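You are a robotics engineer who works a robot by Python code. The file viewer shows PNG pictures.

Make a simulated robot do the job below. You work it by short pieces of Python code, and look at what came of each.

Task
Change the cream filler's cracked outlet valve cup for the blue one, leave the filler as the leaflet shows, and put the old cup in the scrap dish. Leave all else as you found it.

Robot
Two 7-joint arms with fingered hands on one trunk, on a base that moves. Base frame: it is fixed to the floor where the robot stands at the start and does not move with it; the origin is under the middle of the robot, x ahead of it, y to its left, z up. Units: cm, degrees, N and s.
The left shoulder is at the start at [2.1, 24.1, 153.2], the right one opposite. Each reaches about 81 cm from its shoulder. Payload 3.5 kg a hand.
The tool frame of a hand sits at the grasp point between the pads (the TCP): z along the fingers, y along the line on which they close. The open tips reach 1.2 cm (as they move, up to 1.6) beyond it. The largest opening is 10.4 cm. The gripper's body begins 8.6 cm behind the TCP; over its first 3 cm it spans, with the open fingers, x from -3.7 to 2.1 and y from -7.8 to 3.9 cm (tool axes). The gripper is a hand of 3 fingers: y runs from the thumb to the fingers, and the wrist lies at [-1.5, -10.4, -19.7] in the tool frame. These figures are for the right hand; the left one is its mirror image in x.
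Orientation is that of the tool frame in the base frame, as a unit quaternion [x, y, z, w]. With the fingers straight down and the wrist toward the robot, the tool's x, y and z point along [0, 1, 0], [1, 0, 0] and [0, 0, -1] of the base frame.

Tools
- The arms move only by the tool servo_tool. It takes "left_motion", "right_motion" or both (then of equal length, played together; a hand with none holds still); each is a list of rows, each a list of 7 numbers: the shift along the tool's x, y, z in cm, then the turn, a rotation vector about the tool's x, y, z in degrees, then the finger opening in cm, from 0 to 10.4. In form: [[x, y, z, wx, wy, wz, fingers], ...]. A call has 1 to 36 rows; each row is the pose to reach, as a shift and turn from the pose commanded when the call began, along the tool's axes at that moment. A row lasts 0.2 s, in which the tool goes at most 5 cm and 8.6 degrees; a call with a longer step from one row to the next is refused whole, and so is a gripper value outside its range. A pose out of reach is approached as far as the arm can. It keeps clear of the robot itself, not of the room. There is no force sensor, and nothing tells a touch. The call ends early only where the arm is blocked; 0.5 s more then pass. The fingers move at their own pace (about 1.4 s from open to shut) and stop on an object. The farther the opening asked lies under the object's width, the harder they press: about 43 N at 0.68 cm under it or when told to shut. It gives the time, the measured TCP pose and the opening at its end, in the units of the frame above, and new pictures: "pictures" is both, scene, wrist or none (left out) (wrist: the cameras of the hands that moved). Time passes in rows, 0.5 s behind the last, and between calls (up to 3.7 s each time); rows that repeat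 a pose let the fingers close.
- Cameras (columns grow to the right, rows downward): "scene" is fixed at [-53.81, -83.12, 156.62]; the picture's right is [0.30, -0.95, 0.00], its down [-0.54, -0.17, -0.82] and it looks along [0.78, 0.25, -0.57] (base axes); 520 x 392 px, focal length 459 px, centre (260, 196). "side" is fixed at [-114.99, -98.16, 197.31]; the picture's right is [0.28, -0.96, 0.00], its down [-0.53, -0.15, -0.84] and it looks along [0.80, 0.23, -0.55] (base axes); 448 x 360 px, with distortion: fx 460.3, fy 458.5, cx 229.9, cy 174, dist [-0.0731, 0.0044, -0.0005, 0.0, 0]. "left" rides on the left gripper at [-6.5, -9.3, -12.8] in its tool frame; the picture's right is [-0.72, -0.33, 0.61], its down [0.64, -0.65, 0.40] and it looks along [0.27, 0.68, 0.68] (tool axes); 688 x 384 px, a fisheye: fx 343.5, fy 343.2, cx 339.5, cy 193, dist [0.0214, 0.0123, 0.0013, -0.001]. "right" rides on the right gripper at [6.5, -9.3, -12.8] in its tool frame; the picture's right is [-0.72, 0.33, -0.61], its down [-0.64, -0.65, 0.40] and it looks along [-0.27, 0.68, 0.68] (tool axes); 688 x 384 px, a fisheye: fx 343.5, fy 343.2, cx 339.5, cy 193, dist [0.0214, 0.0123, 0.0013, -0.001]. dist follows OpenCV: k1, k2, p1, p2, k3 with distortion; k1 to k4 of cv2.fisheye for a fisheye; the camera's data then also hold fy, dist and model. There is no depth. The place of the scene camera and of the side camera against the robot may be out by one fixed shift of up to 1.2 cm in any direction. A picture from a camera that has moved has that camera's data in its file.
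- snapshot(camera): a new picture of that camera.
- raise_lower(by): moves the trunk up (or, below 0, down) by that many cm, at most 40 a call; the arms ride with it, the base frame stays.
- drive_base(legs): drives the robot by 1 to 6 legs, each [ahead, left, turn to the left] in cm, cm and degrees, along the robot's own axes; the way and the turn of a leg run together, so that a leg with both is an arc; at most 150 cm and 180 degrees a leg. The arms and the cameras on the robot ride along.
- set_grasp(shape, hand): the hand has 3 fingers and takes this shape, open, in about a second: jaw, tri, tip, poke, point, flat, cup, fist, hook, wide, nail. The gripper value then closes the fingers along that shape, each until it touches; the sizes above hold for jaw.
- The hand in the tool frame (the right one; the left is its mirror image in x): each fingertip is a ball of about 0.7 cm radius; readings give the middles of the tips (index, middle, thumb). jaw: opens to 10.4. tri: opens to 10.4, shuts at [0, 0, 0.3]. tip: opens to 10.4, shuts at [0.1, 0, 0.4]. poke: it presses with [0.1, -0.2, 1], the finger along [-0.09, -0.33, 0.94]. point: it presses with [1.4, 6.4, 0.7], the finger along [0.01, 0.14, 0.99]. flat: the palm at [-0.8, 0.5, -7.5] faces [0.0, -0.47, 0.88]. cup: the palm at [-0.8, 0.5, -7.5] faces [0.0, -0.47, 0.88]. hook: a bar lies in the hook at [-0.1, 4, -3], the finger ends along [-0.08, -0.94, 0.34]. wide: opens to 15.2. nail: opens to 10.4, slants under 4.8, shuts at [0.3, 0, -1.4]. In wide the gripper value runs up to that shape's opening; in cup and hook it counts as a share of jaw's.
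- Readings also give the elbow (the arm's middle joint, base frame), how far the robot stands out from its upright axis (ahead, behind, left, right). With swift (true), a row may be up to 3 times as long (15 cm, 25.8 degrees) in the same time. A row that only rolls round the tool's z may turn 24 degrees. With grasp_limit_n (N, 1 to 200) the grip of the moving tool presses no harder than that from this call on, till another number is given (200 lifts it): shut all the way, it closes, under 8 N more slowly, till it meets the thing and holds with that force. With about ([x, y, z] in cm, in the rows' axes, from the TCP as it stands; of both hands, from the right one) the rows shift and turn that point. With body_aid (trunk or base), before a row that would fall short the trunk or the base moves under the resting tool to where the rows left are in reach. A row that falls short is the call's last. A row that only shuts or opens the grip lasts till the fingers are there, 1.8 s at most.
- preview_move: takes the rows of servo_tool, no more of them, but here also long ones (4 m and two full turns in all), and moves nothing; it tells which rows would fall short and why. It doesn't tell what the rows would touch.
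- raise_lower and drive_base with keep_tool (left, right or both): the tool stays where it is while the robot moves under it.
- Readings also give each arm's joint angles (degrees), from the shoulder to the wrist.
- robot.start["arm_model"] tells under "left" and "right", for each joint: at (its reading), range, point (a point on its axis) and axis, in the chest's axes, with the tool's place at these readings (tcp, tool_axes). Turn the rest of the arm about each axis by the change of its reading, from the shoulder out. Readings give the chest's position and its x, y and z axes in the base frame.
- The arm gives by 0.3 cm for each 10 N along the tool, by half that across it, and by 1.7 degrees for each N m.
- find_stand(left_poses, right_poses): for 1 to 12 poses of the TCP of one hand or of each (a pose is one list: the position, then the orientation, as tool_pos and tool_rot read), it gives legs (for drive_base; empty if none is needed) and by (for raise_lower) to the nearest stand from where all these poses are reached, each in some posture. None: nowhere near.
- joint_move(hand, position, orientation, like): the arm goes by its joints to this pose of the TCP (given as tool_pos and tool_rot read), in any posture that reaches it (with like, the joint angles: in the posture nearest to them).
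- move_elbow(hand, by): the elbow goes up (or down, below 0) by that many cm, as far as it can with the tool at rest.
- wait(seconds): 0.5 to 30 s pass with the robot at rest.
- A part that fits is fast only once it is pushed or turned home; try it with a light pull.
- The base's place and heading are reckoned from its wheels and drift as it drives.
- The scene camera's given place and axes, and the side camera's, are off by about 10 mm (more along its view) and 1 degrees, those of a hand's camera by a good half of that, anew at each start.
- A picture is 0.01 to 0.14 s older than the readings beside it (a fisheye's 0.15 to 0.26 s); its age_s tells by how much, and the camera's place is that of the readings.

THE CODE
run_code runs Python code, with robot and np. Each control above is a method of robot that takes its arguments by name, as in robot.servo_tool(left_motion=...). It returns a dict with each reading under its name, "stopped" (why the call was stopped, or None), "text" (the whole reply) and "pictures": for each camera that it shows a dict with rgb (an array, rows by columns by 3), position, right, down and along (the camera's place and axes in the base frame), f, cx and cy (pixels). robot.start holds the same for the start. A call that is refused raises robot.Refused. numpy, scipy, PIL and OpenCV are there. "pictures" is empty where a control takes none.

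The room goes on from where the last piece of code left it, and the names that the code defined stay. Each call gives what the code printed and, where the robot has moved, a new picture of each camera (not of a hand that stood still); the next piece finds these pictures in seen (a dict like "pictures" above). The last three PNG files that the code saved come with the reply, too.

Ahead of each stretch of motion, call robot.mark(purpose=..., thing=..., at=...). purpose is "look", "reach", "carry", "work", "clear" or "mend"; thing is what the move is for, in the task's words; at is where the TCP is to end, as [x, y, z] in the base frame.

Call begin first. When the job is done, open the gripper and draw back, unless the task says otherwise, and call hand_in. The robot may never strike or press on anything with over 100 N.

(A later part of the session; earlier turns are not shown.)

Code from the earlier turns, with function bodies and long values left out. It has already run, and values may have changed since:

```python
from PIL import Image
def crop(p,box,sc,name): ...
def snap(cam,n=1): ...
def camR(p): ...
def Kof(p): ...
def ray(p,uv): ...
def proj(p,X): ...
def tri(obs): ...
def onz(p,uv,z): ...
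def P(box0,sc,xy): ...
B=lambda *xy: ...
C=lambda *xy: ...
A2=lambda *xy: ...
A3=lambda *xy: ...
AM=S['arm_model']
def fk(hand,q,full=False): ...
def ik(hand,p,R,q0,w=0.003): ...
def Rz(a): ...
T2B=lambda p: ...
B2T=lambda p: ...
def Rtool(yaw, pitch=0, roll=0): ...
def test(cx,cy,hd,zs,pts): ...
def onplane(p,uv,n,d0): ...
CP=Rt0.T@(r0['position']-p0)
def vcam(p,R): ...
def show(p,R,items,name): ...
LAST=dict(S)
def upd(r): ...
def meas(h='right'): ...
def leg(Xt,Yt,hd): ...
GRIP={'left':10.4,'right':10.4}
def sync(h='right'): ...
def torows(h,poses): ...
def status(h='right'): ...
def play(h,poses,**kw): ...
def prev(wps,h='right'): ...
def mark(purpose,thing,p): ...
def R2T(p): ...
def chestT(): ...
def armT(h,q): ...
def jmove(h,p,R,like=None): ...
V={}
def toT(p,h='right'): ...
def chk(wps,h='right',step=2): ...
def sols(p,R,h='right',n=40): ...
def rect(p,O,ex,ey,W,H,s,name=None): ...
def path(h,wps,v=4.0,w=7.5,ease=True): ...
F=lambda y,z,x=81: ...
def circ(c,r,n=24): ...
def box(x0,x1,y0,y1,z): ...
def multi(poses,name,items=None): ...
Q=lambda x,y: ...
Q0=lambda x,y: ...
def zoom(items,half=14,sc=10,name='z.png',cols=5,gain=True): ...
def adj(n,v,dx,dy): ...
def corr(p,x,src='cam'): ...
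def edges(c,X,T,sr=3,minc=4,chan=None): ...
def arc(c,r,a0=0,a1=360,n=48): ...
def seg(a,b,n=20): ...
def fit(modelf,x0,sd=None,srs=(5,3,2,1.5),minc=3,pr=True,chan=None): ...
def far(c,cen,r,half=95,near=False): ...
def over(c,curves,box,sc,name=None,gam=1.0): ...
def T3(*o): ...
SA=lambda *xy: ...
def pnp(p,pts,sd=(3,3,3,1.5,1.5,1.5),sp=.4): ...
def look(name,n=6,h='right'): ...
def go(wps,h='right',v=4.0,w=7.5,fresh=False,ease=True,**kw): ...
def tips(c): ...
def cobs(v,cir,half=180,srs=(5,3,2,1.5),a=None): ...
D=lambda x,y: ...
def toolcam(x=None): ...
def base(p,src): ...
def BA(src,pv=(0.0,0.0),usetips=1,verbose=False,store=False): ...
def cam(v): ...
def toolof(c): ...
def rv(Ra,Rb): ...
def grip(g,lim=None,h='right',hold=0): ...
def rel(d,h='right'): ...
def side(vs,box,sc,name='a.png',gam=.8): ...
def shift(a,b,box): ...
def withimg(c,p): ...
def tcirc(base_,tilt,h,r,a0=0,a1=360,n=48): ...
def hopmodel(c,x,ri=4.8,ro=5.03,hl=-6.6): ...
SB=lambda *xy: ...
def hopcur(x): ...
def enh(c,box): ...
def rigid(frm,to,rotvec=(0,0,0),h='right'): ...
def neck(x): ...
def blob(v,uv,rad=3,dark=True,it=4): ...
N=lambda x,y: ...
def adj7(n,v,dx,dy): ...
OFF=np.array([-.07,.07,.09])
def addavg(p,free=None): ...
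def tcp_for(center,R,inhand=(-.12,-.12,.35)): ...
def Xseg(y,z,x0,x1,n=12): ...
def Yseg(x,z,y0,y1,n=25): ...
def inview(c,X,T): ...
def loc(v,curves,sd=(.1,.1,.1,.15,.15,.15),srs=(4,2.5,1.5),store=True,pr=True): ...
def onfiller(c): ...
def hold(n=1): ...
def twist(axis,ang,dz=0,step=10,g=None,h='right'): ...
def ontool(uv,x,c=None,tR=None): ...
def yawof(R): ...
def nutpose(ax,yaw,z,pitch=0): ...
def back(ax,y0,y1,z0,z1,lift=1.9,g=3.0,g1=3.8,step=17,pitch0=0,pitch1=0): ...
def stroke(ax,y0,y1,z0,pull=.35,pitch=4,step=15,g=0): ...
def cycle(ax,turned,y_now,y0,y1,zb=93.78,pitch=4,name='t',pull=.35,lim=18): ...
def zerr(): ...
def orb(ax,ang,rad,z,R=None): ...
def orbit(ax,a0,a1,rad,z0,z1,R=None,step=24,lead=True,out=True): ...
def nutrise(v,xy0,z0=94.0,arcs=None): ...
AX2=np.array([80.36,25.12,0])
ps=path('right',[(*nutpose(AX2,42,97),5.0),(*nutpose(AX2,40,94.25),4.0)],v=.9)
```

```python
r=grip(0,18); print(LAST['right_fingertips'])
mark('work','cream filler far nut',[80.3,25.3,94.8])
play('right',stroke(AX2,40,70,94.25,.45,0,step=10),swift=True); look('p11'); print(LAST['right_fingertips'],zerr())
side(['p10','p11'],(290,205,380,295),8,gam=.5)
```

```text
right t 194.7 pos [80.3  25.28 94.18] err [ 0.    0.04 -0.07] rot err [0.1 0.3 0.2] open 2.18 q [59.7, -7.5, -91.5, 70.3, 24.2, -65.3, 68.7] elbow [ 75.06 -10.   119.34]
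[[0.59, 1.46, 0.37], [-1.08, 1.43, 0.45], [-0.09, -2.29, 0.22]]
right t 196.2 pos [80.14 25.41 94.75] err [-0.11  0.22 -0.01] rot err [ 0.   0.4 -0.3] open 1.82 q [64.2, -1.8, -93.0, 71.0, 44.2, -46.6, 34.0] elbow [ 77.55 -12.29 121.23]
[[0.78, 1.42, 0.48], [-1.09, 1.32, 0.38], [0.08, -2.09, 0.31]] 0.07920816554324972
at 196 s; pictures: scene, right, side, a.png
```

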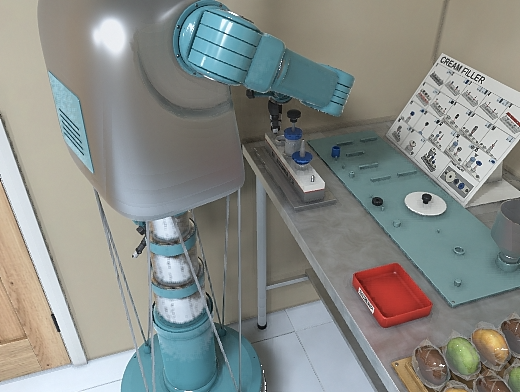

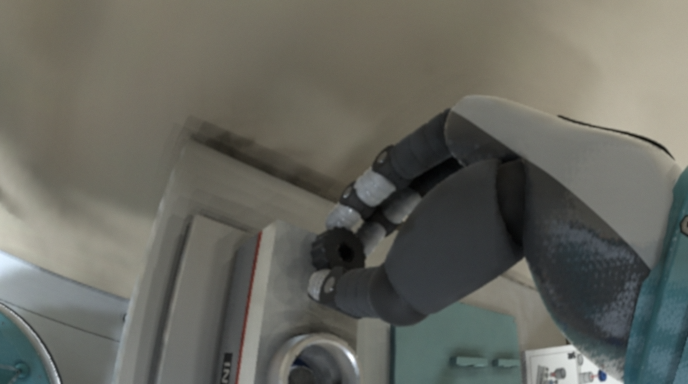

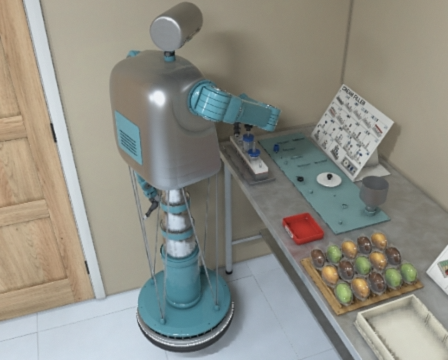

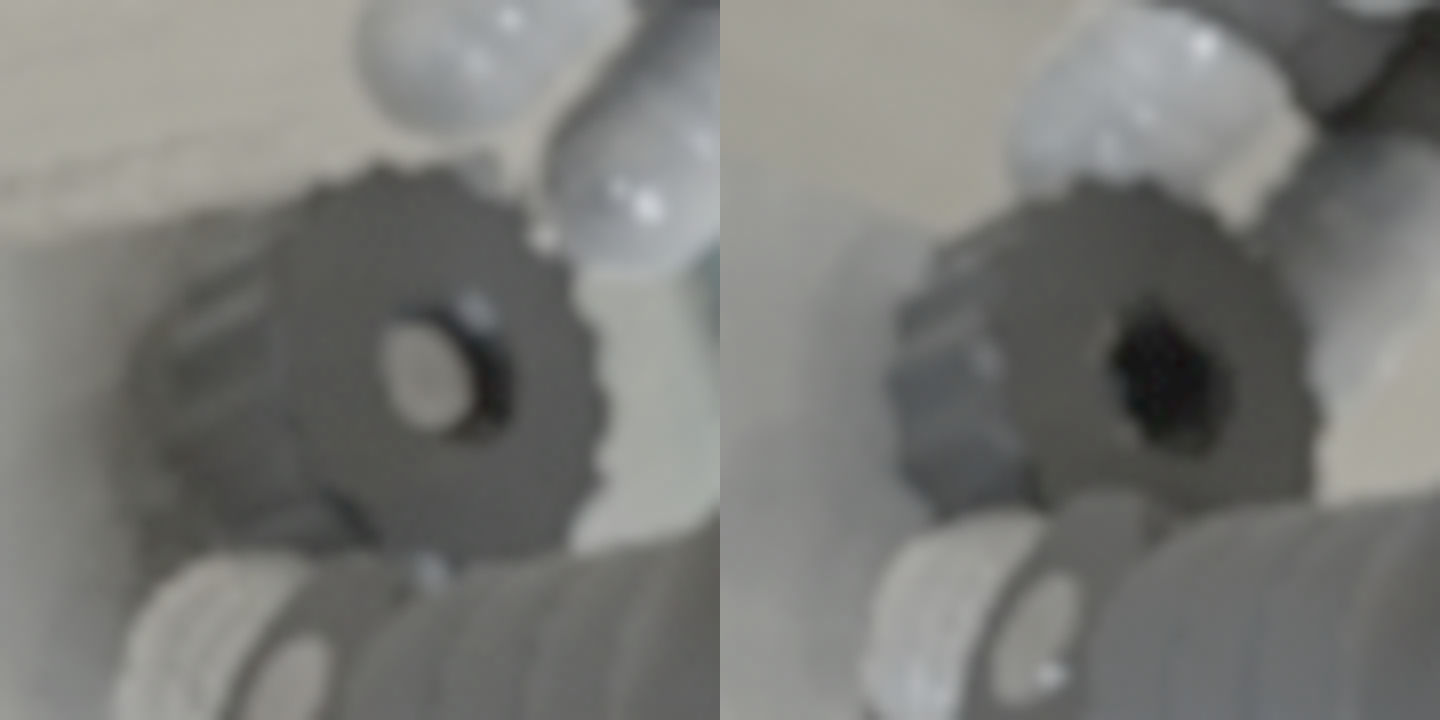

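```python
NP2=np.array([95.6,-16.6,88.2])
mark('carry','cream filler far nut',NP2)
w=[(rel([0,0,2.2]),None,None,1.2),([89,22,101],Rtool(45)),([94,8,101],Rtool(28)),([95.6,-14,94],Rtool(10)),([95.6,-16.6,90.5],Rtool(10),None,2.5),(NP2,None,None,1.2)]
chk(w); r=go(w); look('k4',4); print(LAST['right_fingertips'])
side(['k4'],(200,120,440,384),4,gam=.6)
```

```text
0 [80.2 25.2 95.5] e 0.0 q [ 65.  -1. -93.  73.  44. -48.  35.] elb [ 78. -12. 121.] wr [ 78.  15. 115.] cam [ 71.  19. 108.]
2 [82.3 24.5 97.9] e 0.0 q [ 67.   1. -91.  76.  43. -52.  40.] elb [ 79. -13. 122.] wr [ 79.  14. 118.] cam [ 73.  19. 111.]
4 [ 87.5  22.5 100.3] e 0.0 q [ 69.   3. -87.  75.  39. -60.  51.] elb [ 80. -14. 123.] wr [ 82.  14. 120.] cam [ 77.  20. 113.]
6 [ 90.9  16.6 101. ] e 0.01 q [ 69.  12. -85.  84.  36. -66.  59.] elb [ 81. -19. 123.] wr [ 84.   9. 121.] cam [ 80.  16. 114.]
8 [ 93.6   9.1 101. ] e 0.0 q [ 67.  24. -84.  94.  34. -69.  66.] elb [ 82. -25. 123.] wr [ 85.   3. 121.] cam [ 83.  10. 114.]
10 [94.5  1.5 98.9] e 0.0 q [ 64.  35. -84. 102.  30. -69.  71.] elb [ 81. -31. 123.] wr [ 85.  -4. 119.] cam [ 84.   4. 112.]
12 [95.  -6.1 96.5] e 0.0 q [ 59.  46. -84. 107.  26. -66.  75.] elb [ 78. -37. 123.] wr [ 85. -10. 116.] cam [ 84.  -3. 109.]
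14 [ 95.6 -13.7  94.1] e 0.0 q [ 55.  56. -84. 108.  23. -60.  79.] elb [ 76. -41. 123.] wr [ 86. -17. 114.] cam [ 85.  -9. 107.]
16 [ 95.6 -16.6  90.3] e 0.0 q [ 50.  57. -85. 103.  19. -53.  81.] elb [ 75. -42. 123.] wr [ 86. -20. 110.] cam [ 85. -12. 103.]
18 [ 95.6 -16.6  88.4] e 0.0 q [ 49.  56. -86. 100.  17. -51.  82.] elb [ 75. -42. 122.] wr [ 86. -20. 108.] cam [ 85. -12. 101.]
20 [ 95.6 -16.6  88.2] e 0.0 q [ 48.  55. -86.  99.  16. -51.  82.] elb [ 75. -42. 122.] wr [ 86. -20. 108.] cam [ 85. -12. 101.]
right t 200.4 pos [ 95.3  -16.6   88.31] err [-0.3  -0.    0.11] rot err [ 0.2  0.2 -0.1] open 1.83 q [46.9, 55.2, -83.8, 99.3, 16.5, -51.1, 81.5] elbow [ 74.17 -42.04 121.67]
[[0.48, 1.43, 0.34], [-1.09, 1.32, 0.38], [0.01, -2.19, 0.33]]
at 200 s; pictures: scene, right, side, a.png
```

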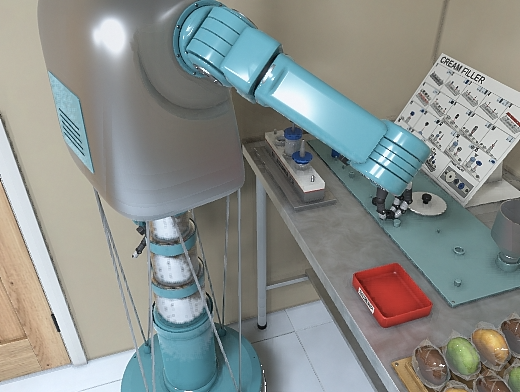

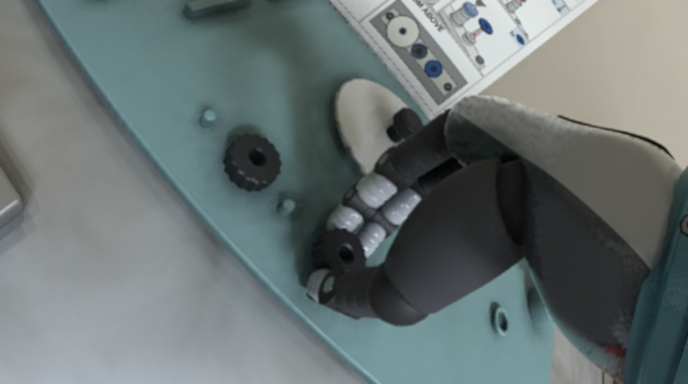

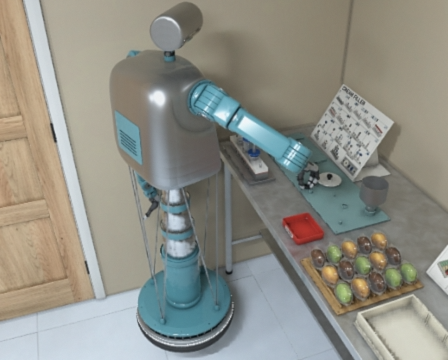

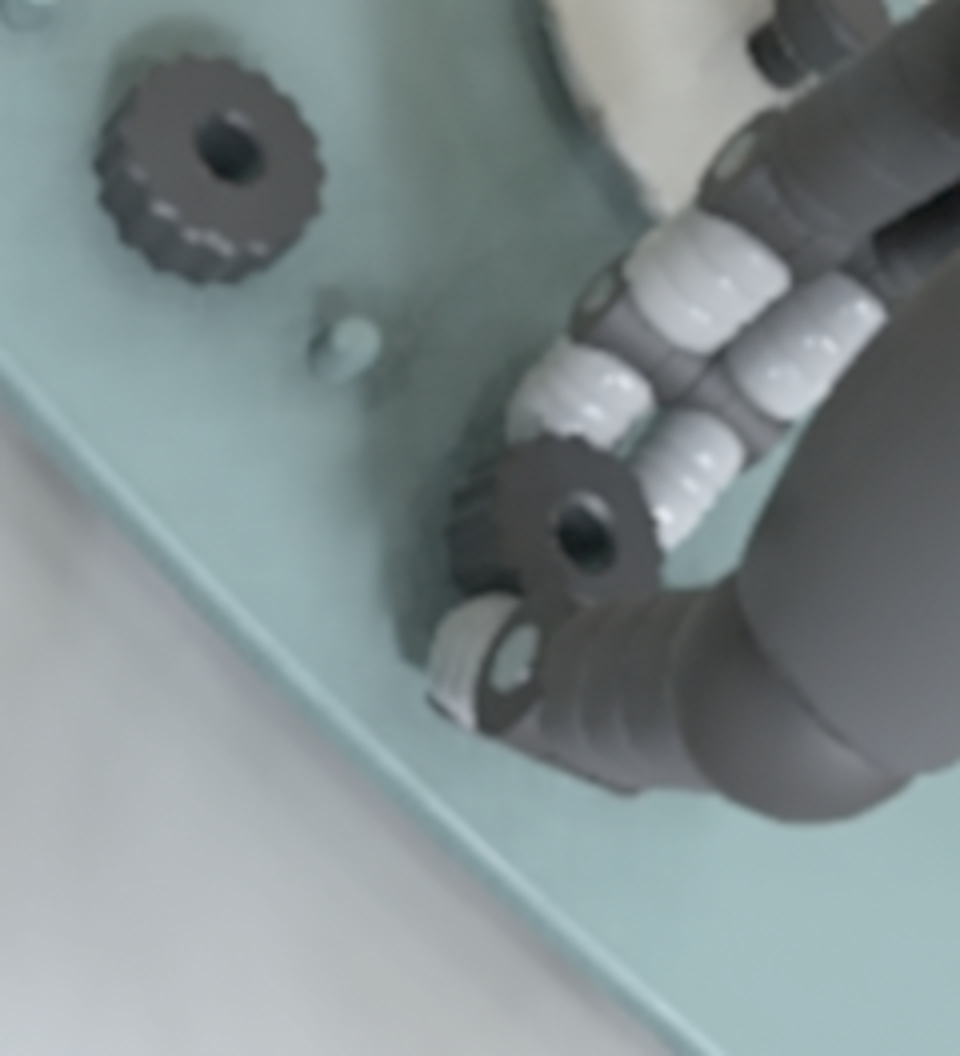

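```python
mark('clear','cream filler far nut',NP2+[0,0,4])
r=grip(4.0); look('k5',4)
N1=cam('n1');C1=cam('c1');C2=cam('c2')
cy=np.array([80.23,11.03])
def sil(c,cen,r,z0,z1,n=10):
    d=np.array(cen[:2])-c['position'][:2]; D=np.linalg.norm(d); a=np.arctan2(d[1],d[0]); b=np.arccos(r/D); out=[]
    for s in(1,-1):
        q=np.array(cen[:2])+r*np.array([np.cos(a+np.pi+s*b),np.sin(a+np.pi+s*b)]); out.append(seg([*q,z0],[*q,z1],n))
    return out
br=fit(lambda x:[(c,*k) for c in(N1,) for k in sil(c,cy,x[0],94.3,96.3)],[2.1],srs=(4,2))
cbz=fit(lambda x:[(c,*far(c,[*cy,x[0]],2.48,60,True)) for c in(N1,C1)],[98.4],srs=(4,2))
cur=[arc([*cy,z],r)[0] for z,r in((100.14,2.48),(cbz[0],2.48),(96.8,br[0]),(93.5,2.7))]
Image.fromarray(np.hstack([over(N1,cur,(60,0,230,160),4.5,None,.7),over(C1,cur,(90,50,220,210),4.5,None,.7)])).save('a.png')
F1=cam('f1');K1=cam('k1');B1=cam('b1b')
def ribcur(x0,x1,y,z,w=.8): return [seg([x0,y+s*w/2,z],[x1,y+s*w/2,z],14) for s in(1,-1)]
cur=[k[0] for y in(-.3,) for xx in((99.7,105.5),(108,113.8)) for k in ribcur(*xx,y,87.95)]+[k[0] for xx in((99.7,105.5),) for k in ribcur(*xx,-.3,87.0)]
over(F1,cur,(0,0,260,180),5,'b.png',.7)
c,A_=chestT()
for dz in(0,5):
  for nm,p in(('pick',[79.9,11,96.8]),('lift',[79.9,11,102]),('place',[110.6,9,94.1])):
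    for y,ro in((90,-55),(75,-55),(75,-45)):
        o=sols(np.array(p)+[0,0,dz],Rtool(y,0,ro),n=10); b=max(o,key=lambda a:a[2]) if o else None; print(dz,nm,y,ro,len(o),b)
```

```text
right t 201.8 pos [ 95.36 -16.53  88.27] err [-0.24  0.07  0.07] rot err [ 0.2  0.2 -0.1] open 3.9 q [46.8, 55.1, -83.7, 99.2, 16.4, -51.1, 81.6] elbow [ 74.   -41.62 121.47]
  fit [2.124] n 18 of 20 med px 0.1
  fit [98.762] n 72 of 72 med px 0.36
0 pick 90 -55 6 (array([ 70., -27., 109.]), array([ 31.,  20., -83., 112., -27., -67.,   4.]), np.float64(32.0))
0 pick 75 -55 8 (array([ 64., -23., 107.]), array([ 21.,   9., -75., 105., -37., -77.,   3.]), np.float64(32.0))
0 pick 75 -45 8 (array([ 67., -23., 108.]), array([ 27.,  12., -75., 109., -23., -79.,   7.]), np.float64(35.0))
0 lift 90 -55 7 (array([ 59., -25., 105.]), array([  7.,   9., -55., 120., -25., -63., -31.]), np.float64(24.0))
0 lift 75 -55 8 (array([ 66., -22., 107.]), array([ 25.,   9., -74., 114., -33., -85.,  -3.]), np.float64(30.0))
0 lift 75 -45 7 (array([ 69., -22., 109.]), array([ 31.,  11., -73., 117., -18., -87.,   2.]), np.float64(27.0))
0 place 90 -55 8 (array([ 80., -20., 121.]), array([  66.,   14., -104.,   49.,  -19.,  -14.,   42.]), np.float64(37.0))
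0 place 75 -55 6 (array([ 78., -18., 118.]), array([ 57.,   8., -81.,  46., -10., -29.,  18.]), np.float64(31.0))
0 place 75 -45 7 (array([ 80., -18., 120.]), array([ 63.,   9., -88.,  45.,  15., -26.,   9.]), np.float64(32.0))
5 pick 90 -55 7 (array([ 59., -25., 105.]), array([  7.,   9., -55., 120., -25., -62., -31.]), np.float64(24.0))
5 pick 75 -55 8 (array([ 66., -22., 107.]), array([ 25.,   9., -74., 113., -33., -84.,  -3.]), np.float64(31.0))
5 pick 75 -45 7 (array([ 69., -22., 109.]), array([ 30.,  11., -73., 116., -19., -87.,   2.]), np.float64(28.0))
5 lift 90 -55 6 (array([ 53., -20., 105.]), array([ -1.,  -4., -45., 127., -23., -66., -53.]), np.float64(17.0))
5 lift 75 -55 7 (array([ 68., -20., 108.]), array([ 29.,   6., -73., 120., -29., -93.,  -8.]), np.float64(22.0))
5 lift 75 -45 7 (array([ 82., -13., 135.]), array([  96.,    2., -121.,  122.,   25.,  -89.,   64.]), np.float64(22.0))
5 place 90 -55 8 (array([ 82., -22., 126.]), array([  76.,   18., -110.,   61.,   -5.,  -20.,   36.]), np.float64(37.0))
5 place 75 -55 6 (array([ 80., -20., 120.]), array([ 61.,  14., -81.,  60.,  -1., -37.,  10.]), np.float64(37.0))
5 place 75 -45 7 (array([ 81., -20., 121.]), array([ 64.,  14., -81.,  58.,  19., -35.,   0.]), np.float64(37.0))
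at 202 s; pictures: scene, right, side, a.png, b.png
```

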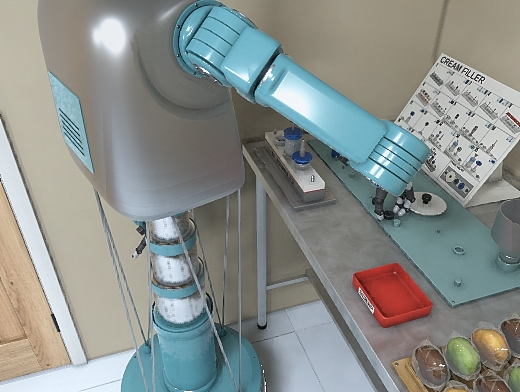

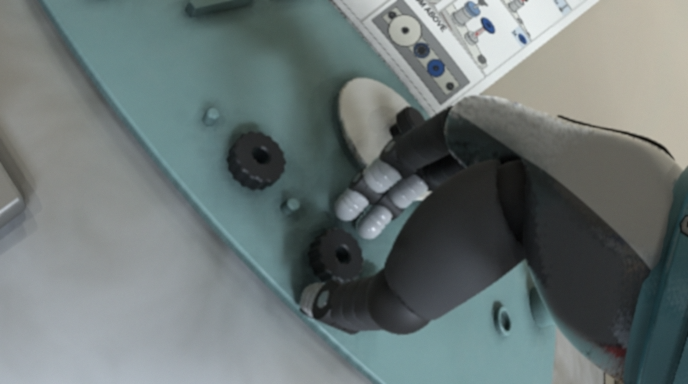

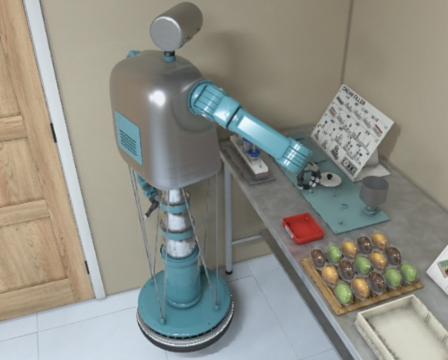

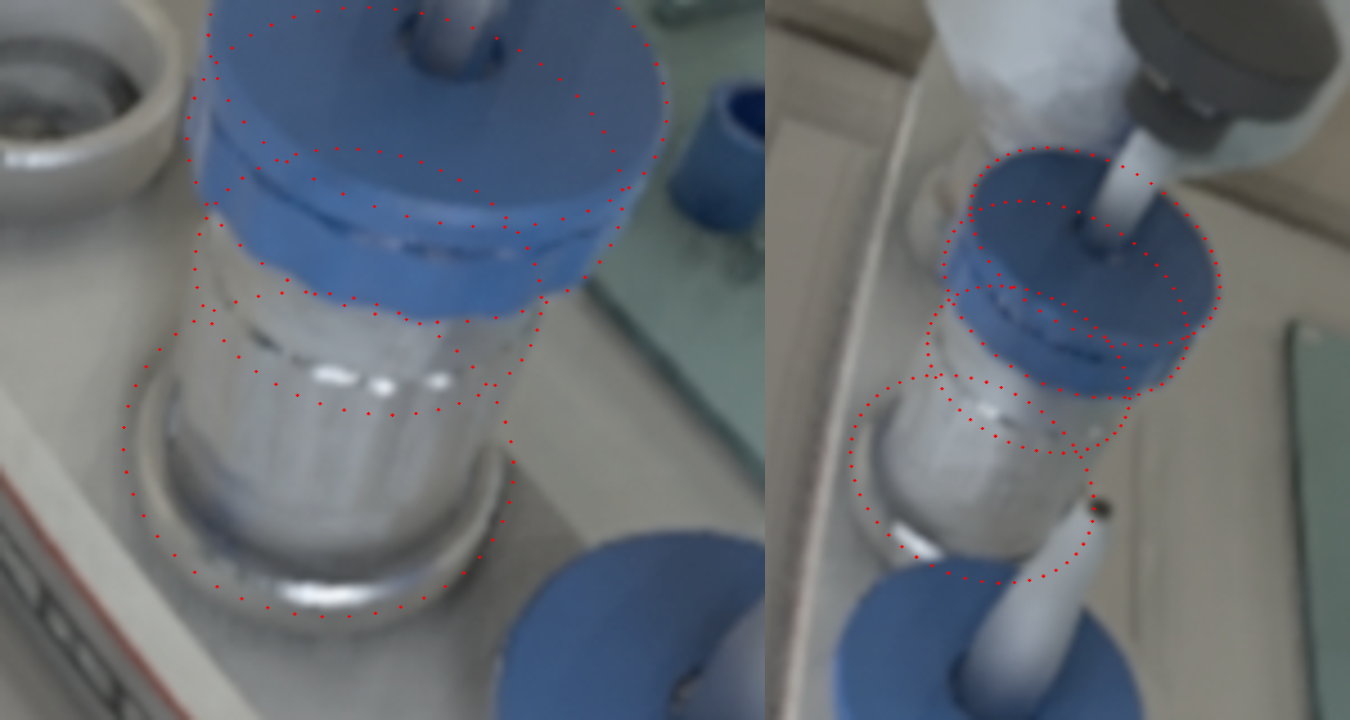

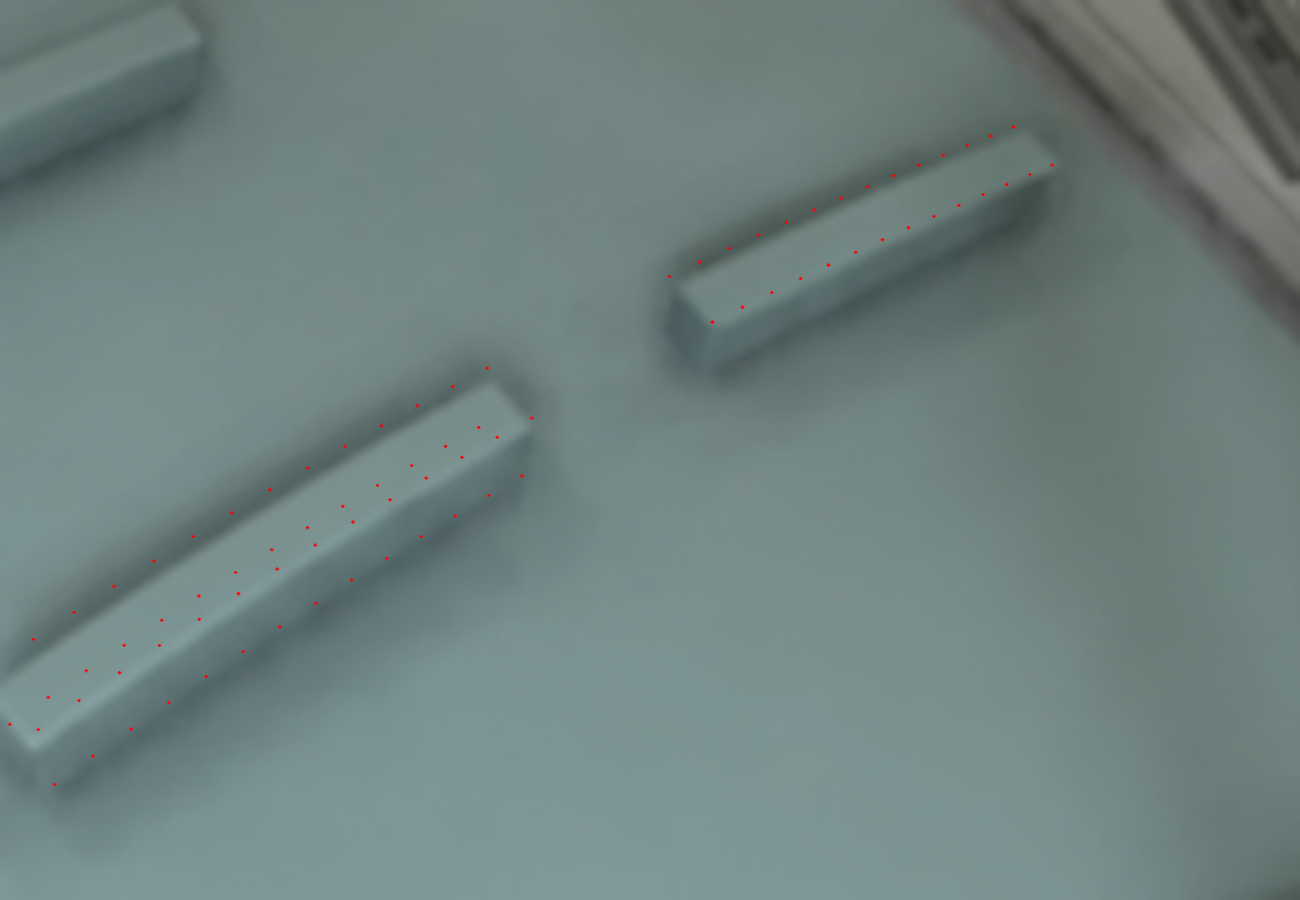

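```python
def hand(g):
    S_=[]
    for x in(.6,-1.1):
        a=[(x,g/2+.7,.38,.75),(x,g/2+2.2-.06*g,-.6,.8),(x,3.75+.3*g,-2.8,.9),(x,3.3,-7.5,1.1)]
        for u,v in zip(a[:-1],a[1:]): S_+=[np.array(u)+(np.array(v)-u)*f for f in(0,.33,.66)]
    a=[(0,-g/2-.75,.3,.8),(.1,-1.6-.37*g,-2,.95),(.3,-2.2-.17*g,-4.7,1.15),(.5,-2.3,-7.5,1.8),(-.8,-4.5,-11,3),(-1.5,-7,-15,3.8),(-1.5,-10.4,-19.7,4.5)]
    for u,v in zip(a[:-1],a[1:]): S_+=[np.array(u)+(np.array(v)-u)*f for f in(0,.33,.66)]
    S_+=[a[-1],(-1,1,-9.5,2.4),(6.5,-9.3,-12.8,2.4),(4,-8.5,-14.5,1.5)]
    return np.array(S_,float)
def topobs(o=(0,0,0)):
    o=np.array(o,float); L=[('cap',80.23,11.03,98.7,100.15,2.5),('barrel',80.23,11.03,92.5,98.7,2.15),('rod',80.23,11.03,100,104,.5),('pknob',80.21,11,103,105.7,1.9),('flange',80.25,4,95.3,96.1,2.8),('nnut',80.25,4,92.5,95.3,2.1),('nozzle',80.25,4,96,101.1,.7),('sock',80.2,19,92.5,93.6,2.4),('sock2',80.2,11,92.5,93.5,2.7)]
    return [(n,x+o[0],y+o[1],a+o[2],b+o[2],r) for n,x,y,a,b,r in L]+[('cover',77.37+o[0],83.07+o[0],-4.9+o[1],26.9+o[1],90.7+o[2],92.55+o[2])]
BASEOBS=[('wall',0,200,35.2,99,0,300),('table',72.3,135,-200,34,80,86.95),('body',77.4,83.05,-4.9,26.9,86,90.6),('foot',74.2,86.3,-6.2,28.2,86,87.4),('hopper',110.5,-39.8,87,101.2,5.3)]
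def clear(poses,obs,thr=1.0):
    best={}
    for i,(p,R,g) in enumerate(poses):
        H=hand(g); W=p+OFF+H[:,:3]@R.T
        for o in obs:
            if len(o)==6: d=np.c_[np.hypot(W[:,0]-o[1],W[:,1]-o[2])-o[5],np.maximum(o[3]-W[:,2],W[:,2]-o[4])]
            else: d=np.c_[np.maximum(o[1]-W[:,0],W[:,0]-o[2]),np.maximum(o[3]-W[:,1],W[:,1]-o[4]),np.maximum(o[5]-W[:,2],W[:,2]-o[6])]
            s=np.linalg.norm(np.maximum(d,0),axis=1)+np.minimum(d.max(1),0)-H[:,3]; j=s.argmin()
            if s[j]<best.get(o[0],(thr,))[0]: best[o[0]]=(round(float(s[j]),2),i,H[j,:3].round(1).tolist())
    print('clearance',best,'rows',len(poses))
RC=Rtool(85,0,-52); COV=tcp_for([80.23,11.03,96.7],RC,(-.15,-.1,.35)); print(COV)
PRE=COV-6*RC[:,2]
wc=[(rel([0,0,4]),None,4,2.5),([91,-13,99],Rtool(25,0,-10),5),([82,-9,106],Rtool(50,0,-30),5.8),([74.7,4,104.5],Rtool(78,0,-48),5.8),(PRE,RC,5.8,3)]
clear(path('right',wc),topobs()+BASEOBS,2); chk(wc); prev(wc)
clear([(PRE+(COV-PRE)*f,RC,5.6) for f in np.linspace(0,1,9)],topobs(),2); clear([(COV,RC,4.0)],topobs(),2)
```

```text
[79.94196352 11.09170612 96.7072799 ]
clearance {'table': (1.64, 0, [0.6, 2.7, 0.4]), 'pknob': (1.17, 14, [-1.1, 3.6, 0.4]), 'cap': (1.96, 15, [-1.1, 3.6, 0.4])} rows 19
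0 [ 95.6 -16.6  89.6] e 0.0 q [ 48.  56. -83. 102.  18. -53.  80.] elb [ 74. -42. 122.] wr [ 86. -20. 109.] cam [ 85. -12. 102.]
2 [ 93.9 -15.3  94.7] e 0.0 q [ 53.  59. -84. 113.  21. -61.  74.] elb [ 75. -43. 124.] wr [ 84. -18. 114.] cam [ 83. -11. 107.]
4 [ 90.2 -12.7  99.6] e 0.0 q [ 58.  58. -85. 126.  22. -73.  65.] elb [ 76. -42. 125.] wr [ 80. -15. 119.] cam [ 78.  -9. 111.]
6 [ 86.2 -10.9 102.7] e 0.0 q [ 61.  55. -89. 136.  17. -85.  59.] elb [ 77. -41. 125.] wr [ 74. -13. 122.] cam [ 72.  -8. 112.]
8 [ 82.2  -9.1 105.9] e 1.94 q [ 64.  46. -93. 141.  15. -97.  51.] elb [ 79. -37. 124.] wr [ 70. -10. 123.] cam [ 67.  -8. 114.]
10 [ 79.   -3.7 105.4] e 1.25 q [  64.   33. -101.  141.    3. -104.   47.] elb [ 80. -30. 122.] wr [ 65.  -7. 121.] cam [ 63.  -6. 112.]
12 [ 75.9   1.9 104.7] e 0.0 q [  64.   21. -109.  139.   -4. -107.   41.] elb [ 80. -24. 120.] wr [ 60.  -5. 120.] cam [ 60.  -3. 109.]
14 [ 74.9   7.1 102.8] e 0.0 q [  64.   13. -113.  129.   -7. -102.   38.] elb [ 80. -20. 120.] wr [ 59.  -1. 117.] cam [ 60.   0. 106.]
16 [ 75.2  11.  100.7] e 0.0 q [  63.    8. -114.  120.   -8.  -95.   37.] elb [ 79. -18. 119.] wr [ 60.   2. 114.] cam [ 60.   3. 104.]
18 [ 75.2  11.5 100.4] e 0.0 q [  63.    8. -114.  119.   -8.  -95.   37.] elb [ 79. -17. 119.] wr [ 60.   2. 114.] cam [ 60.   4. 103.]
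right hand would fall short: row 9, 10, 11, 12, 13, 14, 15, 16, 17, 18, 19 (row 9: joint 4 at its end (1 is at the shoulder); short by 1.0 cm and 2.0 degrees; the last pose is in reach with the trunk moved by 5.0 cm; with body_aid the robot looks for a place from which the rows are in reach)
right fingertips at the last pose, as now bent (base frame): [[56.0, -52.3, 99.8], [56.5, -53.2, 101.1], [51.4, -55.5, 100.3]]
clearance {'cap': (0.45, 6, [-1.1, 3.5, 0.4]), 'barrel': (0.5, 8, [0.0, -3.6, 0.3]), 'flange': (0.18, 8, [0.0, -3.6, 0.3]), 'nnut': (1.22, 8, [0.0, -3.6, 0.3])} rows 9
clearance {'cap': (0.37, 0, [0.1, -3.1, -2.0]), 'barrel': (-0.3, 0, [0.0, -2.8, 0.3]), 'flange': (0.9, 0, [0.0, -2.8, 0.3]), 'nnut': (1.86, 0, [0.0, -2.8, 0.3]), 'sock2': (1.85, 0, [0.6, 2.7, 0.4])} rows 1
at 202 s; pictures: scene, side
```

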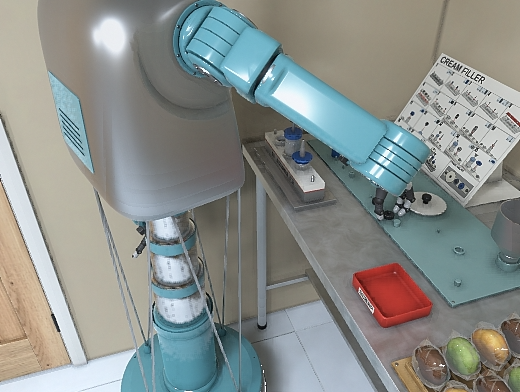

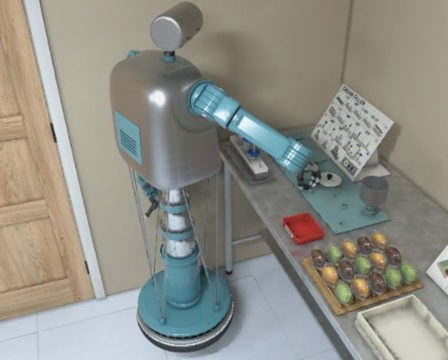

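```python
print(BASEOBS); print(AM['right']['range']); print(chestT())
RC=Rtool(85,0,-52); COV=np.array([79.94,11.09,96.71]); PRE=COV-6*RC[:,2]
print(RC.round(2),PRE)
for nm,p in (('PRE',PRE),('COV',COV),('UP',COV+[0,0,5]),('SET',[110.6,10,93.9])):
    s=sols(p,RC)
    print(nm,len(s)); 
    for a in s[::max(1,len(s)//5)]: print('  ',a)
print(V.keys())
```

```text
[('wall', 0, 200, 35.2, 99, 0, 300), ('table', 72.3, 135, -200, 34, 80, 86.95), ('body', 77.4, 83.05, -4.9, 26.9, 86, 90.6), ('foot', 74.2, 86.3, -6.2, 28.2, 86, 87.4), ('hopper', 110.5, -39.8, 87, 101.2, 5.3)]
[[-66.0, 170.0], [-23.0, 147.0], [-147.0, 147.0], [2.0, 144.0], [-164.0, 164.0], [-115.0, 115.0], [-172.0, 172.0]]
(array([ 44.28053175,  -2.01042479, 135.12      ]), array([[ 0.94824091, -0.31541667,  0.03817404],
       [ 0.31508804,  0.94897712,  0.01270719],
       [-0.0402    ,  0.        ,  0.9992    ]]))
[[-0.61  0.09  0.79]
 [ 0.05  1.   -0.07]
 [-0.79  0.   -0.62]] [ 75.22992719  11.50207798 100.40396885]
PRE 30
   (array([ 51., -23., 105.]), array([ -5.,   0., -55., 119., -37., -62., -32.]), np.float64(23.0))
   (array([ 61., -24., 106.]), array([ 14.,  10., -71., 119., -33., -75., -12.]), np.float64(25.0))
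   (array([ 44., -20., 107.]), array([-17., -10., -45., 119., -37., -51., -48.]), np.float64(13.0))
   (array([ 39., -16., 110.]), array([-26., -20., -38., 119., -34., -43., -64.]), np.float64(3.0))
   (array([ 76., -21., 115.]), array([  51.,   12., -103.,  119.,  -16.,  -92.,   23.]), np.float64(23.0))
COV 28
   (array([ 56., -24., 105.]), array([  2.,   5., -52., 111., -31., -56., -26.]), np.float64(28.0))
   (array([ 49., -21., 105.]), array([ -8.,  -5., -41., 111., -31., -48., -42.]), np.float64(18.0))
   (array([ 48., -20., 106.]), array([-10.,  -7., -39., 111., -30., -46., -47.]), np.float64(16.0))
   (array([ 43., -16., 108.]), array([-19., -20., -29., 111., -24., -39., -69.]), np.float64(3.0))
   (array([ 69., -26., 109.]), array([ 29.,  17., -80., 111., -26., -71.,   4.]), np.float64(33.0))
   (array([ 76., -23., 115.]), array([  50.,   17., -102.,  111.,  -17.,  -79.,   25.]), np.float64(33.0))
UP 26
   (array([ 49., -19., 105.]), array([ -8.,  -8., -41., 119., -28., -57., -50.]), np.float64(15.0))
   (array([ 50., -20., 105.]), array([ -6.,  -6., -43., 119., 151.,  58., 133.]), np.float64(13.0))
   (array([ 48., -19., 106.]), array([ -9.,  -9., -40., 119., -28., -56., -52.]), np.float64(14.0))
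   (array([ 43., -15., 108.]), array([-17., -20., -33., 119., -26., -49., -68.]), np.float64(3.0))
   (array([ 71., -25., 110.]), array([ 34.,  17., -79., 119., -20., -79.,   1.]), np.float64(25.0))
   (array([ 81., -19., 123.]), array([  70.,   12., -114.,  119.,   -4.,  -87.,   38.]), np.float64(25.0))
SET 19
   (array([ 72., -13., 113.]), array([ 40.,  -9.,  -7.,  45.,  16., -24., -86.]), np.float64(14.0))
   (array([ 70.,  -9., 114.]), array([  41.,  -20.,   21.,   45.,   12.,  -27., -113.]), np.float64(3.0))
   (array([ 74., -17., 114.]), array([ 44.,   2., -37.,  45.,  16., -21., -54.]), np.float64(25.0))
   (array([ 75., -17., 115.]), array([ 47.,   5., -47.,  45.,  15., -20., -42.]), np.float64(28.0))
   (array([ 80., -18., 120.]), array([ 64.,  10., -95.,  45.,  -0., -17.,  20.]), np.float64(33.0))
   (array([ 80., -18., 122.]), array([  68.,   10., -107.,   45.,   -5.,  -17.,   36.]), np.float64(33.0))
   (array([ 81., -17., 123.]), array([  72.,    8., -118.,   45.,   -9.,  -18.,   51.]), np.float64(29.0))
dict_keys(['a0', 'a1', 'a2', 'b1b', 'c1', 'c2', 'd1', 'd2', 'd3', 'd4', 'd5', 'd6', 'e1', 'e2', 'e3', 'f1', 'f2', 'g1', 'g2', 'g3', 'g4', 'g5', 'h1', 'h2', 'h3', 'h4', 'h5', 'n1', 'n2', 'n3', 'n4', 'n5', 'n6', 'n7', 'n8', 'n9', 'n10', 'n11', 'n12', 'n13', 'n14', 'n15', 'n16', 'n17', 'n18', 'n19', 'n20', 'n21', 'n22', 'k1', 'k2', 'k3', 'p1', 'p2', 'p3', 'p4', 'p5', 'p6', 'p7', 'p8', 'p9', 'p10', 'p11', 'k4', 'k5'])
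at 202 s; pictures: none, as the robot has not moved
```

```python
p=robot.snapshot(camera='scene')['pictures']['scene']; Image.fromarray(p['rgb']).resize((1040,784),Image.BICUBIC).save('a.png')
p=robot.snapshot(camera='side')['pictures']['side']; Image.fromarray(p['rgb']).resize((896,720),Image.BICUBIC).save('b.png')
p=robot.snapshot(camera='right')['pictures']['right']; Image.fromarray(p['rgb']).resize((1376,768),Image.BICUBIC).save('c.png')
```

```text
at 202 s; pictures: a.png, b.png, c.png
```

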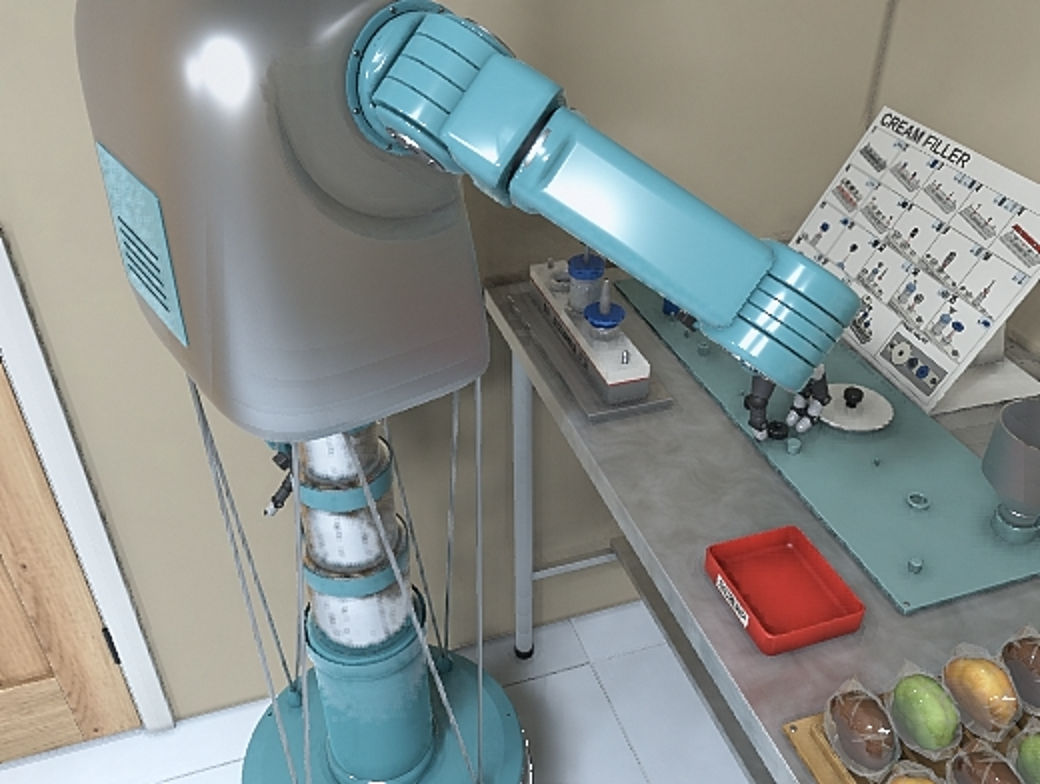

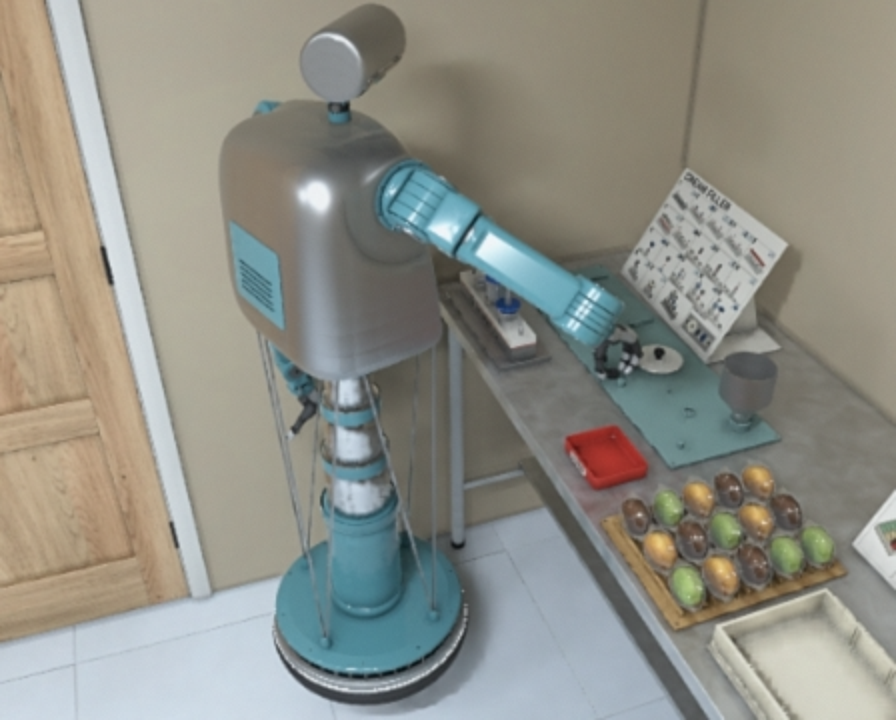

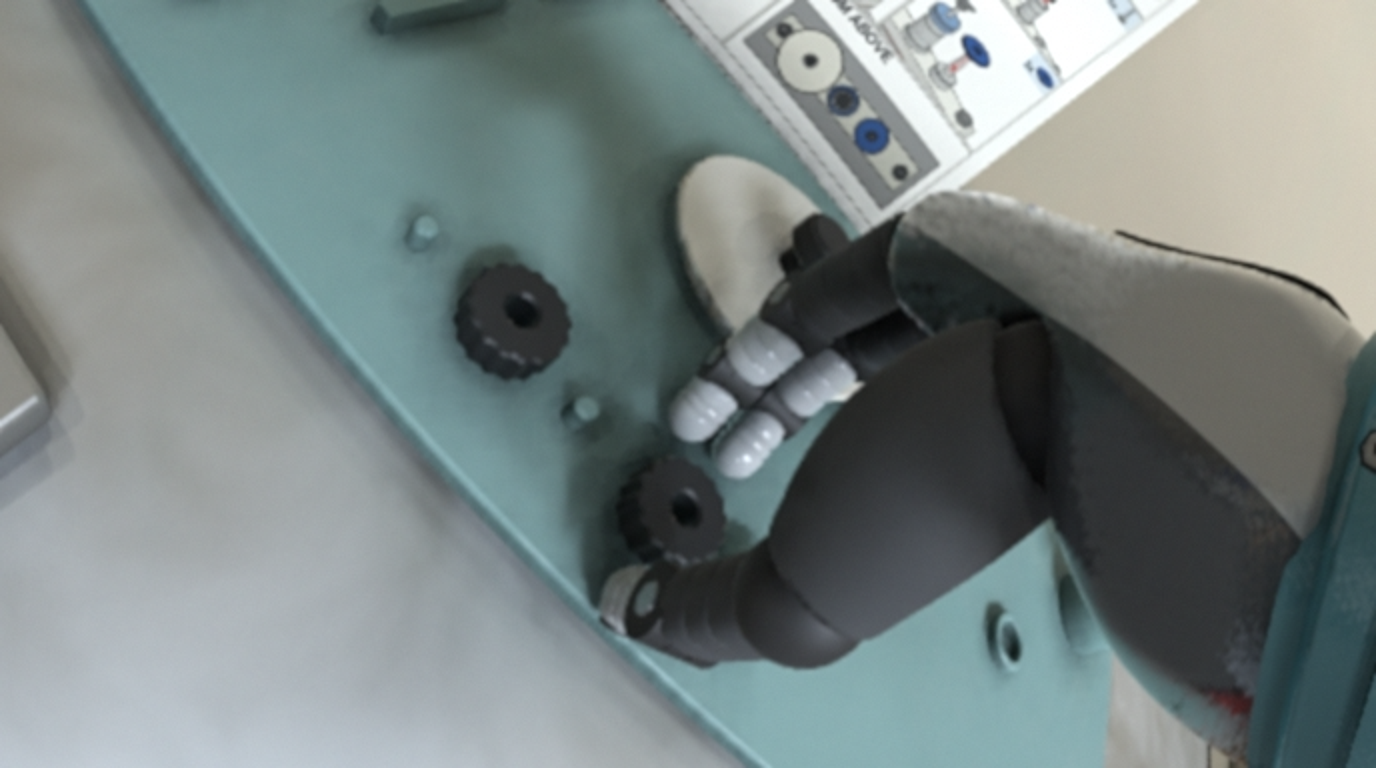

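```python
wc=[((95.6,-16.6,92.5),Rtool(10),4.2),((93,-14.5,96.5),Rtool(22,0,-10),4.6),((84,-10,99),Rtool(50,0,-35),5.6),((75.5,0,101),Rtool(75,0,-50),5.6),((74.6,7,101),Rtool(83,0,-52),5.6),(PRE,RC,5.6)]
chk(wc); 
studs=[('s1',80.27,-3.27,90,94.11,.4),('s2',80.28,25.28,90,94.11,.4)]
clear(path('right',wc),topobs()+BASEOBS+studs,2.5); prev(wc)
```

```text
0 [ 95.6 -16.6  90.5] e 0.0 q [ 49.  57. -83. 103.  19. -54.  80.] elb [ 74. -42. 122.] wr [ 86. -20. 110.] cam [ 85. -12. 103.]
2 [ 93.8 -15.1  95.3] e 0.0 q [ 54.  59. -85. 114.  21. -64.  71.] elb [ 75. -43. 124.] wr [ 84. -18. 115.] cam [ 83. -11. 107.]
4 [ 90.6 -13.3  97.2] e 0.0 q [ 56.  57. -88. 123.  15. -73.  65.] elb [ 76. -42. 124.] wr [ 79. -15. 116.] cam [ 78.  -9. 107.]
6 [ 87.1 -11.6  98.1] e 0.0 q [ 56.  53. -94. 130.   6. -83.  58.] elb [ 76. -40. 123.] wr [ 74. -13. 116.] cam [ 73.  -9. 107.]
8 [83.5 -9.4 99.1] e 0.0 q [  56.   46. -100.  135.   -3.  -92.   50.] elb [ 77. -37. 121.] wr [ 69. -11. 116.] cam [ 68.  -9. 106.]
10 [ 79.2  -4.4 100.1] e 0.0 q [  55.   35. -107.  136.  -13. -100.   43.] elb [ 78. -32. 119.] wr [ 63.  -9. 115.] cam [ 63.  -7. 105.]
12 [ 75.4   0.9 101. ] e 0.0 q [  55.   24. -113.  134.  -18. -104.   35.] elb [ 78. -26. 117.] wr [ 59.  -6. 115.] cam [ 60.  -5. 104.]
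14 [ 74.8   8.6 100.8] e 0.0 q [  57.   13. -111.  124.  -14.  -97.   31.] elb [ 78. -21. 117.] wr [ 59.  -0. 114.] cam [ 60.   1. 104.]
16 [ 75.2  11.4 100.4] e 0.0 q [  57.   10. -109.  119.  -12.  -94.   30.] elb [ 78. -19. 117.] wr [ 60.   2. 114.] cam [ 60.   4. 103.]
17 [ 75.2  11.5 100.4] e 0.0 q [  57.   10. -109.  119.  -12.  -93.   30.] elb [ 78. -19. 117.] wr [ 60.   2. 114.] cam [ 60.   4. 103.]
clearance {'nozzle': (0.81, 11, [-1.1, 4.7, -0.6]), 'cap': (1.46, 14, [-1.1, 3.5, 0.4]), 'pknob': (2.02, 14, [-1.1, 3.5, 0.4])} rows 18
right hand would fall short: row 12, 13, 14, 15, 16, 17, 18 (row 12: the arm would meet the robot's body; short by 2.9 cm and 6.0 degrees; the last pose is in reach with the trunk moved by 5.0 cm; with body_aid the robot looks for a place from which the rows are in reach)
right fingertips at the last pose, as now bent (base frame): [[56.0, -52.3, 99.8], [56.5, -53.2, 101.1], [51.4, -55.5, 100.3]]
at 202 s; pictures: scene, side
```

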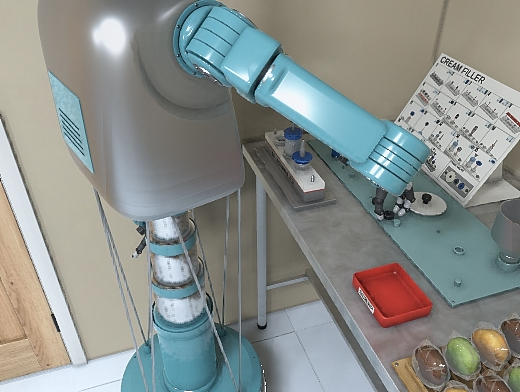

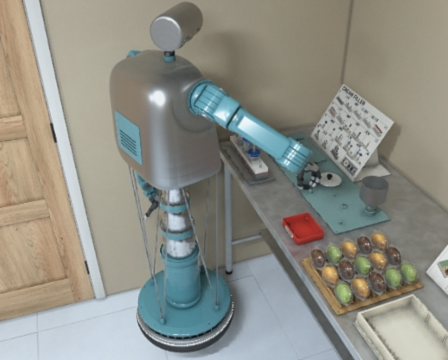

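```python
def clr(poses,obs):
    best={}
    for i,(p,R,g) in enumerate(poses):
        H=hand(g); W=p+OFF+H[:,:3]@R.T
        for o in obs:
            if len(o)==6: d=np.c_[np.hypot(W[:,0]-o[1],W[:,1]-o[2])-o[5],np.maximum(o[3]-W[:,2],W[:,2]-o[4])]
            else: d=np.c_[np.maximum(o[1]-W[:,0],W[:,0]-o[2]),np.maximum(o[3]-W[:,1],W[:,1]-o[4]),np.maximum(o[5]-W[:,2],W[:,2]-o[6])]
            s=np.linalg.norm(np.maximum(d,0),axis=1)+np.minimum(d.max(1),0)-H[:,3]
            best[o[0]]=min(best.get(o[0],9),round(float(s.min()),2))
    return {k:v for k,v in best.items() if v<1.6}
for yaw in (85,95,105,115,125):
  for roll in (-42,-48,-54):
    R=Rtool(yaw,0,roll); p=np.array([80.23,11.03,96.6])-OFF-R@np.array([-.25,0,.37])*np.array([1,1,0])
    p[2]=96.71
    print(yaw,roll,'wr',(p+R@[-1.5,-10.4,-19.7]).round(0),'cam',(p+R@CP).round(0),clr([(p,R,5.6)],topobs()),'closed',clr([(p,R,4.1)],topobs()))
```

```text
85 -42 wr [ 67.   2. 112.] cam [ 66.   3. 102.] {'cap': 0.73, 'barrel': 0.61, 'flange': 0.1, 'nnut': 1.14} closed {'cap': 0.27, 'barrel': -0.14, 'flange': 0.76}
85 -48 wr [ 65.   2. 111.] cam [ 65.   3. 101.] {'cap': 0.85, 'barrel': 0.61, 'flange': 0.11, 'nnut': 1.15} closed {'cap': 0.41, 'barrel': -0.14, 'flange': 0.77}
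85 -54 wr [ 64.   2. 110.] cam [65.  3. 99.] {'cap': 0.86, 'barrel': 0.61, 'flange': 0.12, 'nnut': 1.16} closed {'cap': 0.48, 'barrel': -0.14, 'flange': 0.77}
95 -42 wr [ 69.  -0. 112.] cam [ 67.   1. 102.] {'cap': 0.73, 'barrel': 0.61, 'flange': 0.03, 'nnut': 1.08} closed {'cap': 0.27, 'barrel': -0.14, 'flange': 0.7}
95 -48 wr [ 67.  -1. 111.] cam [ 67.   1. 101.] {'cap': 0.85, 'barrel': 0.61, 'flange': 0.04, 'nnut': 1.09} closed {'cap': 0.41, 'barrel': -0.14, 'flange': 0.71}
95 -54 wr [ 66.  -1. 110.] cam [67.  1. 99.] {'cap': 0.86, 'barrel': 0.61, 'flange': 0.06, 'nnut': 1.11} closed {'cap': 0.48, 'barrel': -0.14, 'flange': 0.72}
105 -42 wr [ 71.  -2. 112.] cam [ 69.  -1. 102.] {'cap': 0.73, 'barrel': 0.61, 'flange': 0.14, 'nnut': 1.17, 'nozzle': 1.47} closed {'cap': 0.27, 'barrel': -0.14, 'flange': 0.74}
105 -48 wr [ 69.  -3. 111.] cam [ 69.  -2. 101.] {'cap': 0.85, 'barrel': 0.61, 'flange': 0.15, 'nnut': 1.19, 'nozzle': 1.48} closed {'cap': 0.41, 'barrel': -0.14, 'flange': 0.71}
105 -54 wr [ 68.  -3. 110.] cam [69. -2. 99.] {'cap': 0.86, 'barrel': 0.61, 'flange': 0.17, 'nnut': 1.21, 'nozzle': 1.49} closed {'cap': 0.48, 'barrel': -0.14, 'flange': 0.68}
115 -42 wr [ 73.  -4. 112.] cam [ 72.  -3. 102.] {'cap': 0.73, 'barrel': 0.61, 'flange': 0.41, 'nnut': 1.43, 'nozzle': 1.2} closed {'cap': 0.27, 'barrel': -0.14, 'flange': 0.81}
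115 -48 wr [ 72.  -4. 111.] cam [ 71.  -3. 101.] {'cap': 0.85, 'barrel': 0.61, 'flange': 0.37, 'nnut': 1.43, 'nozzle': 1.17} closed {'cap': 0.41, 'barrel': -0.14, 'flange': 0.77}
115 -54 wr [ 71.  -5. 110.] cam [71. -3. 99.] {'cap': 0.86, 'barrel': 0.61, 'flange': 0.33, 'nnut': 1.39, 'nozzle': 1.16} closed {'cap': 0.48, 'barrel': -0.14, 'flange': 0.72}
125 -42 wr [ 76.  -5. 112.] cam [ 74.  -4. 102.] {'cap': 0.73, 'barrel': 0.61, 'flange': 0.66, 'nozzle': 0.78} closed {'cap': 0.27, 'barrel': -0.14, 'flange': 0.99, 'nozzle': 1.03}
125 -48 wr [ 75.  -6. 111.] cam [ 74.  -5. 101.] {'cap': 0.85, 'barrel': 0.61, 'flange': 0.61, 'nozzle': 0.73} closed {'cap': 0.41, 'barrel': -0.14, 'flange': 0.88, 'nozzle': 1.03}
125 -54 wr [ 74.  -6. 110.] cam [74. -5. 99.] {'cap': 0.86, 'barrel': 0.61, 'flange': 0.56, 'nnut': 1.59, 'nozzle': 0.69} closed {'cap': 0.48, 'barrel': -0.14, 'flange': 0.77, 'nozzle': 1.04}
at 202 s; pictures: none, as the robot has not moved
```

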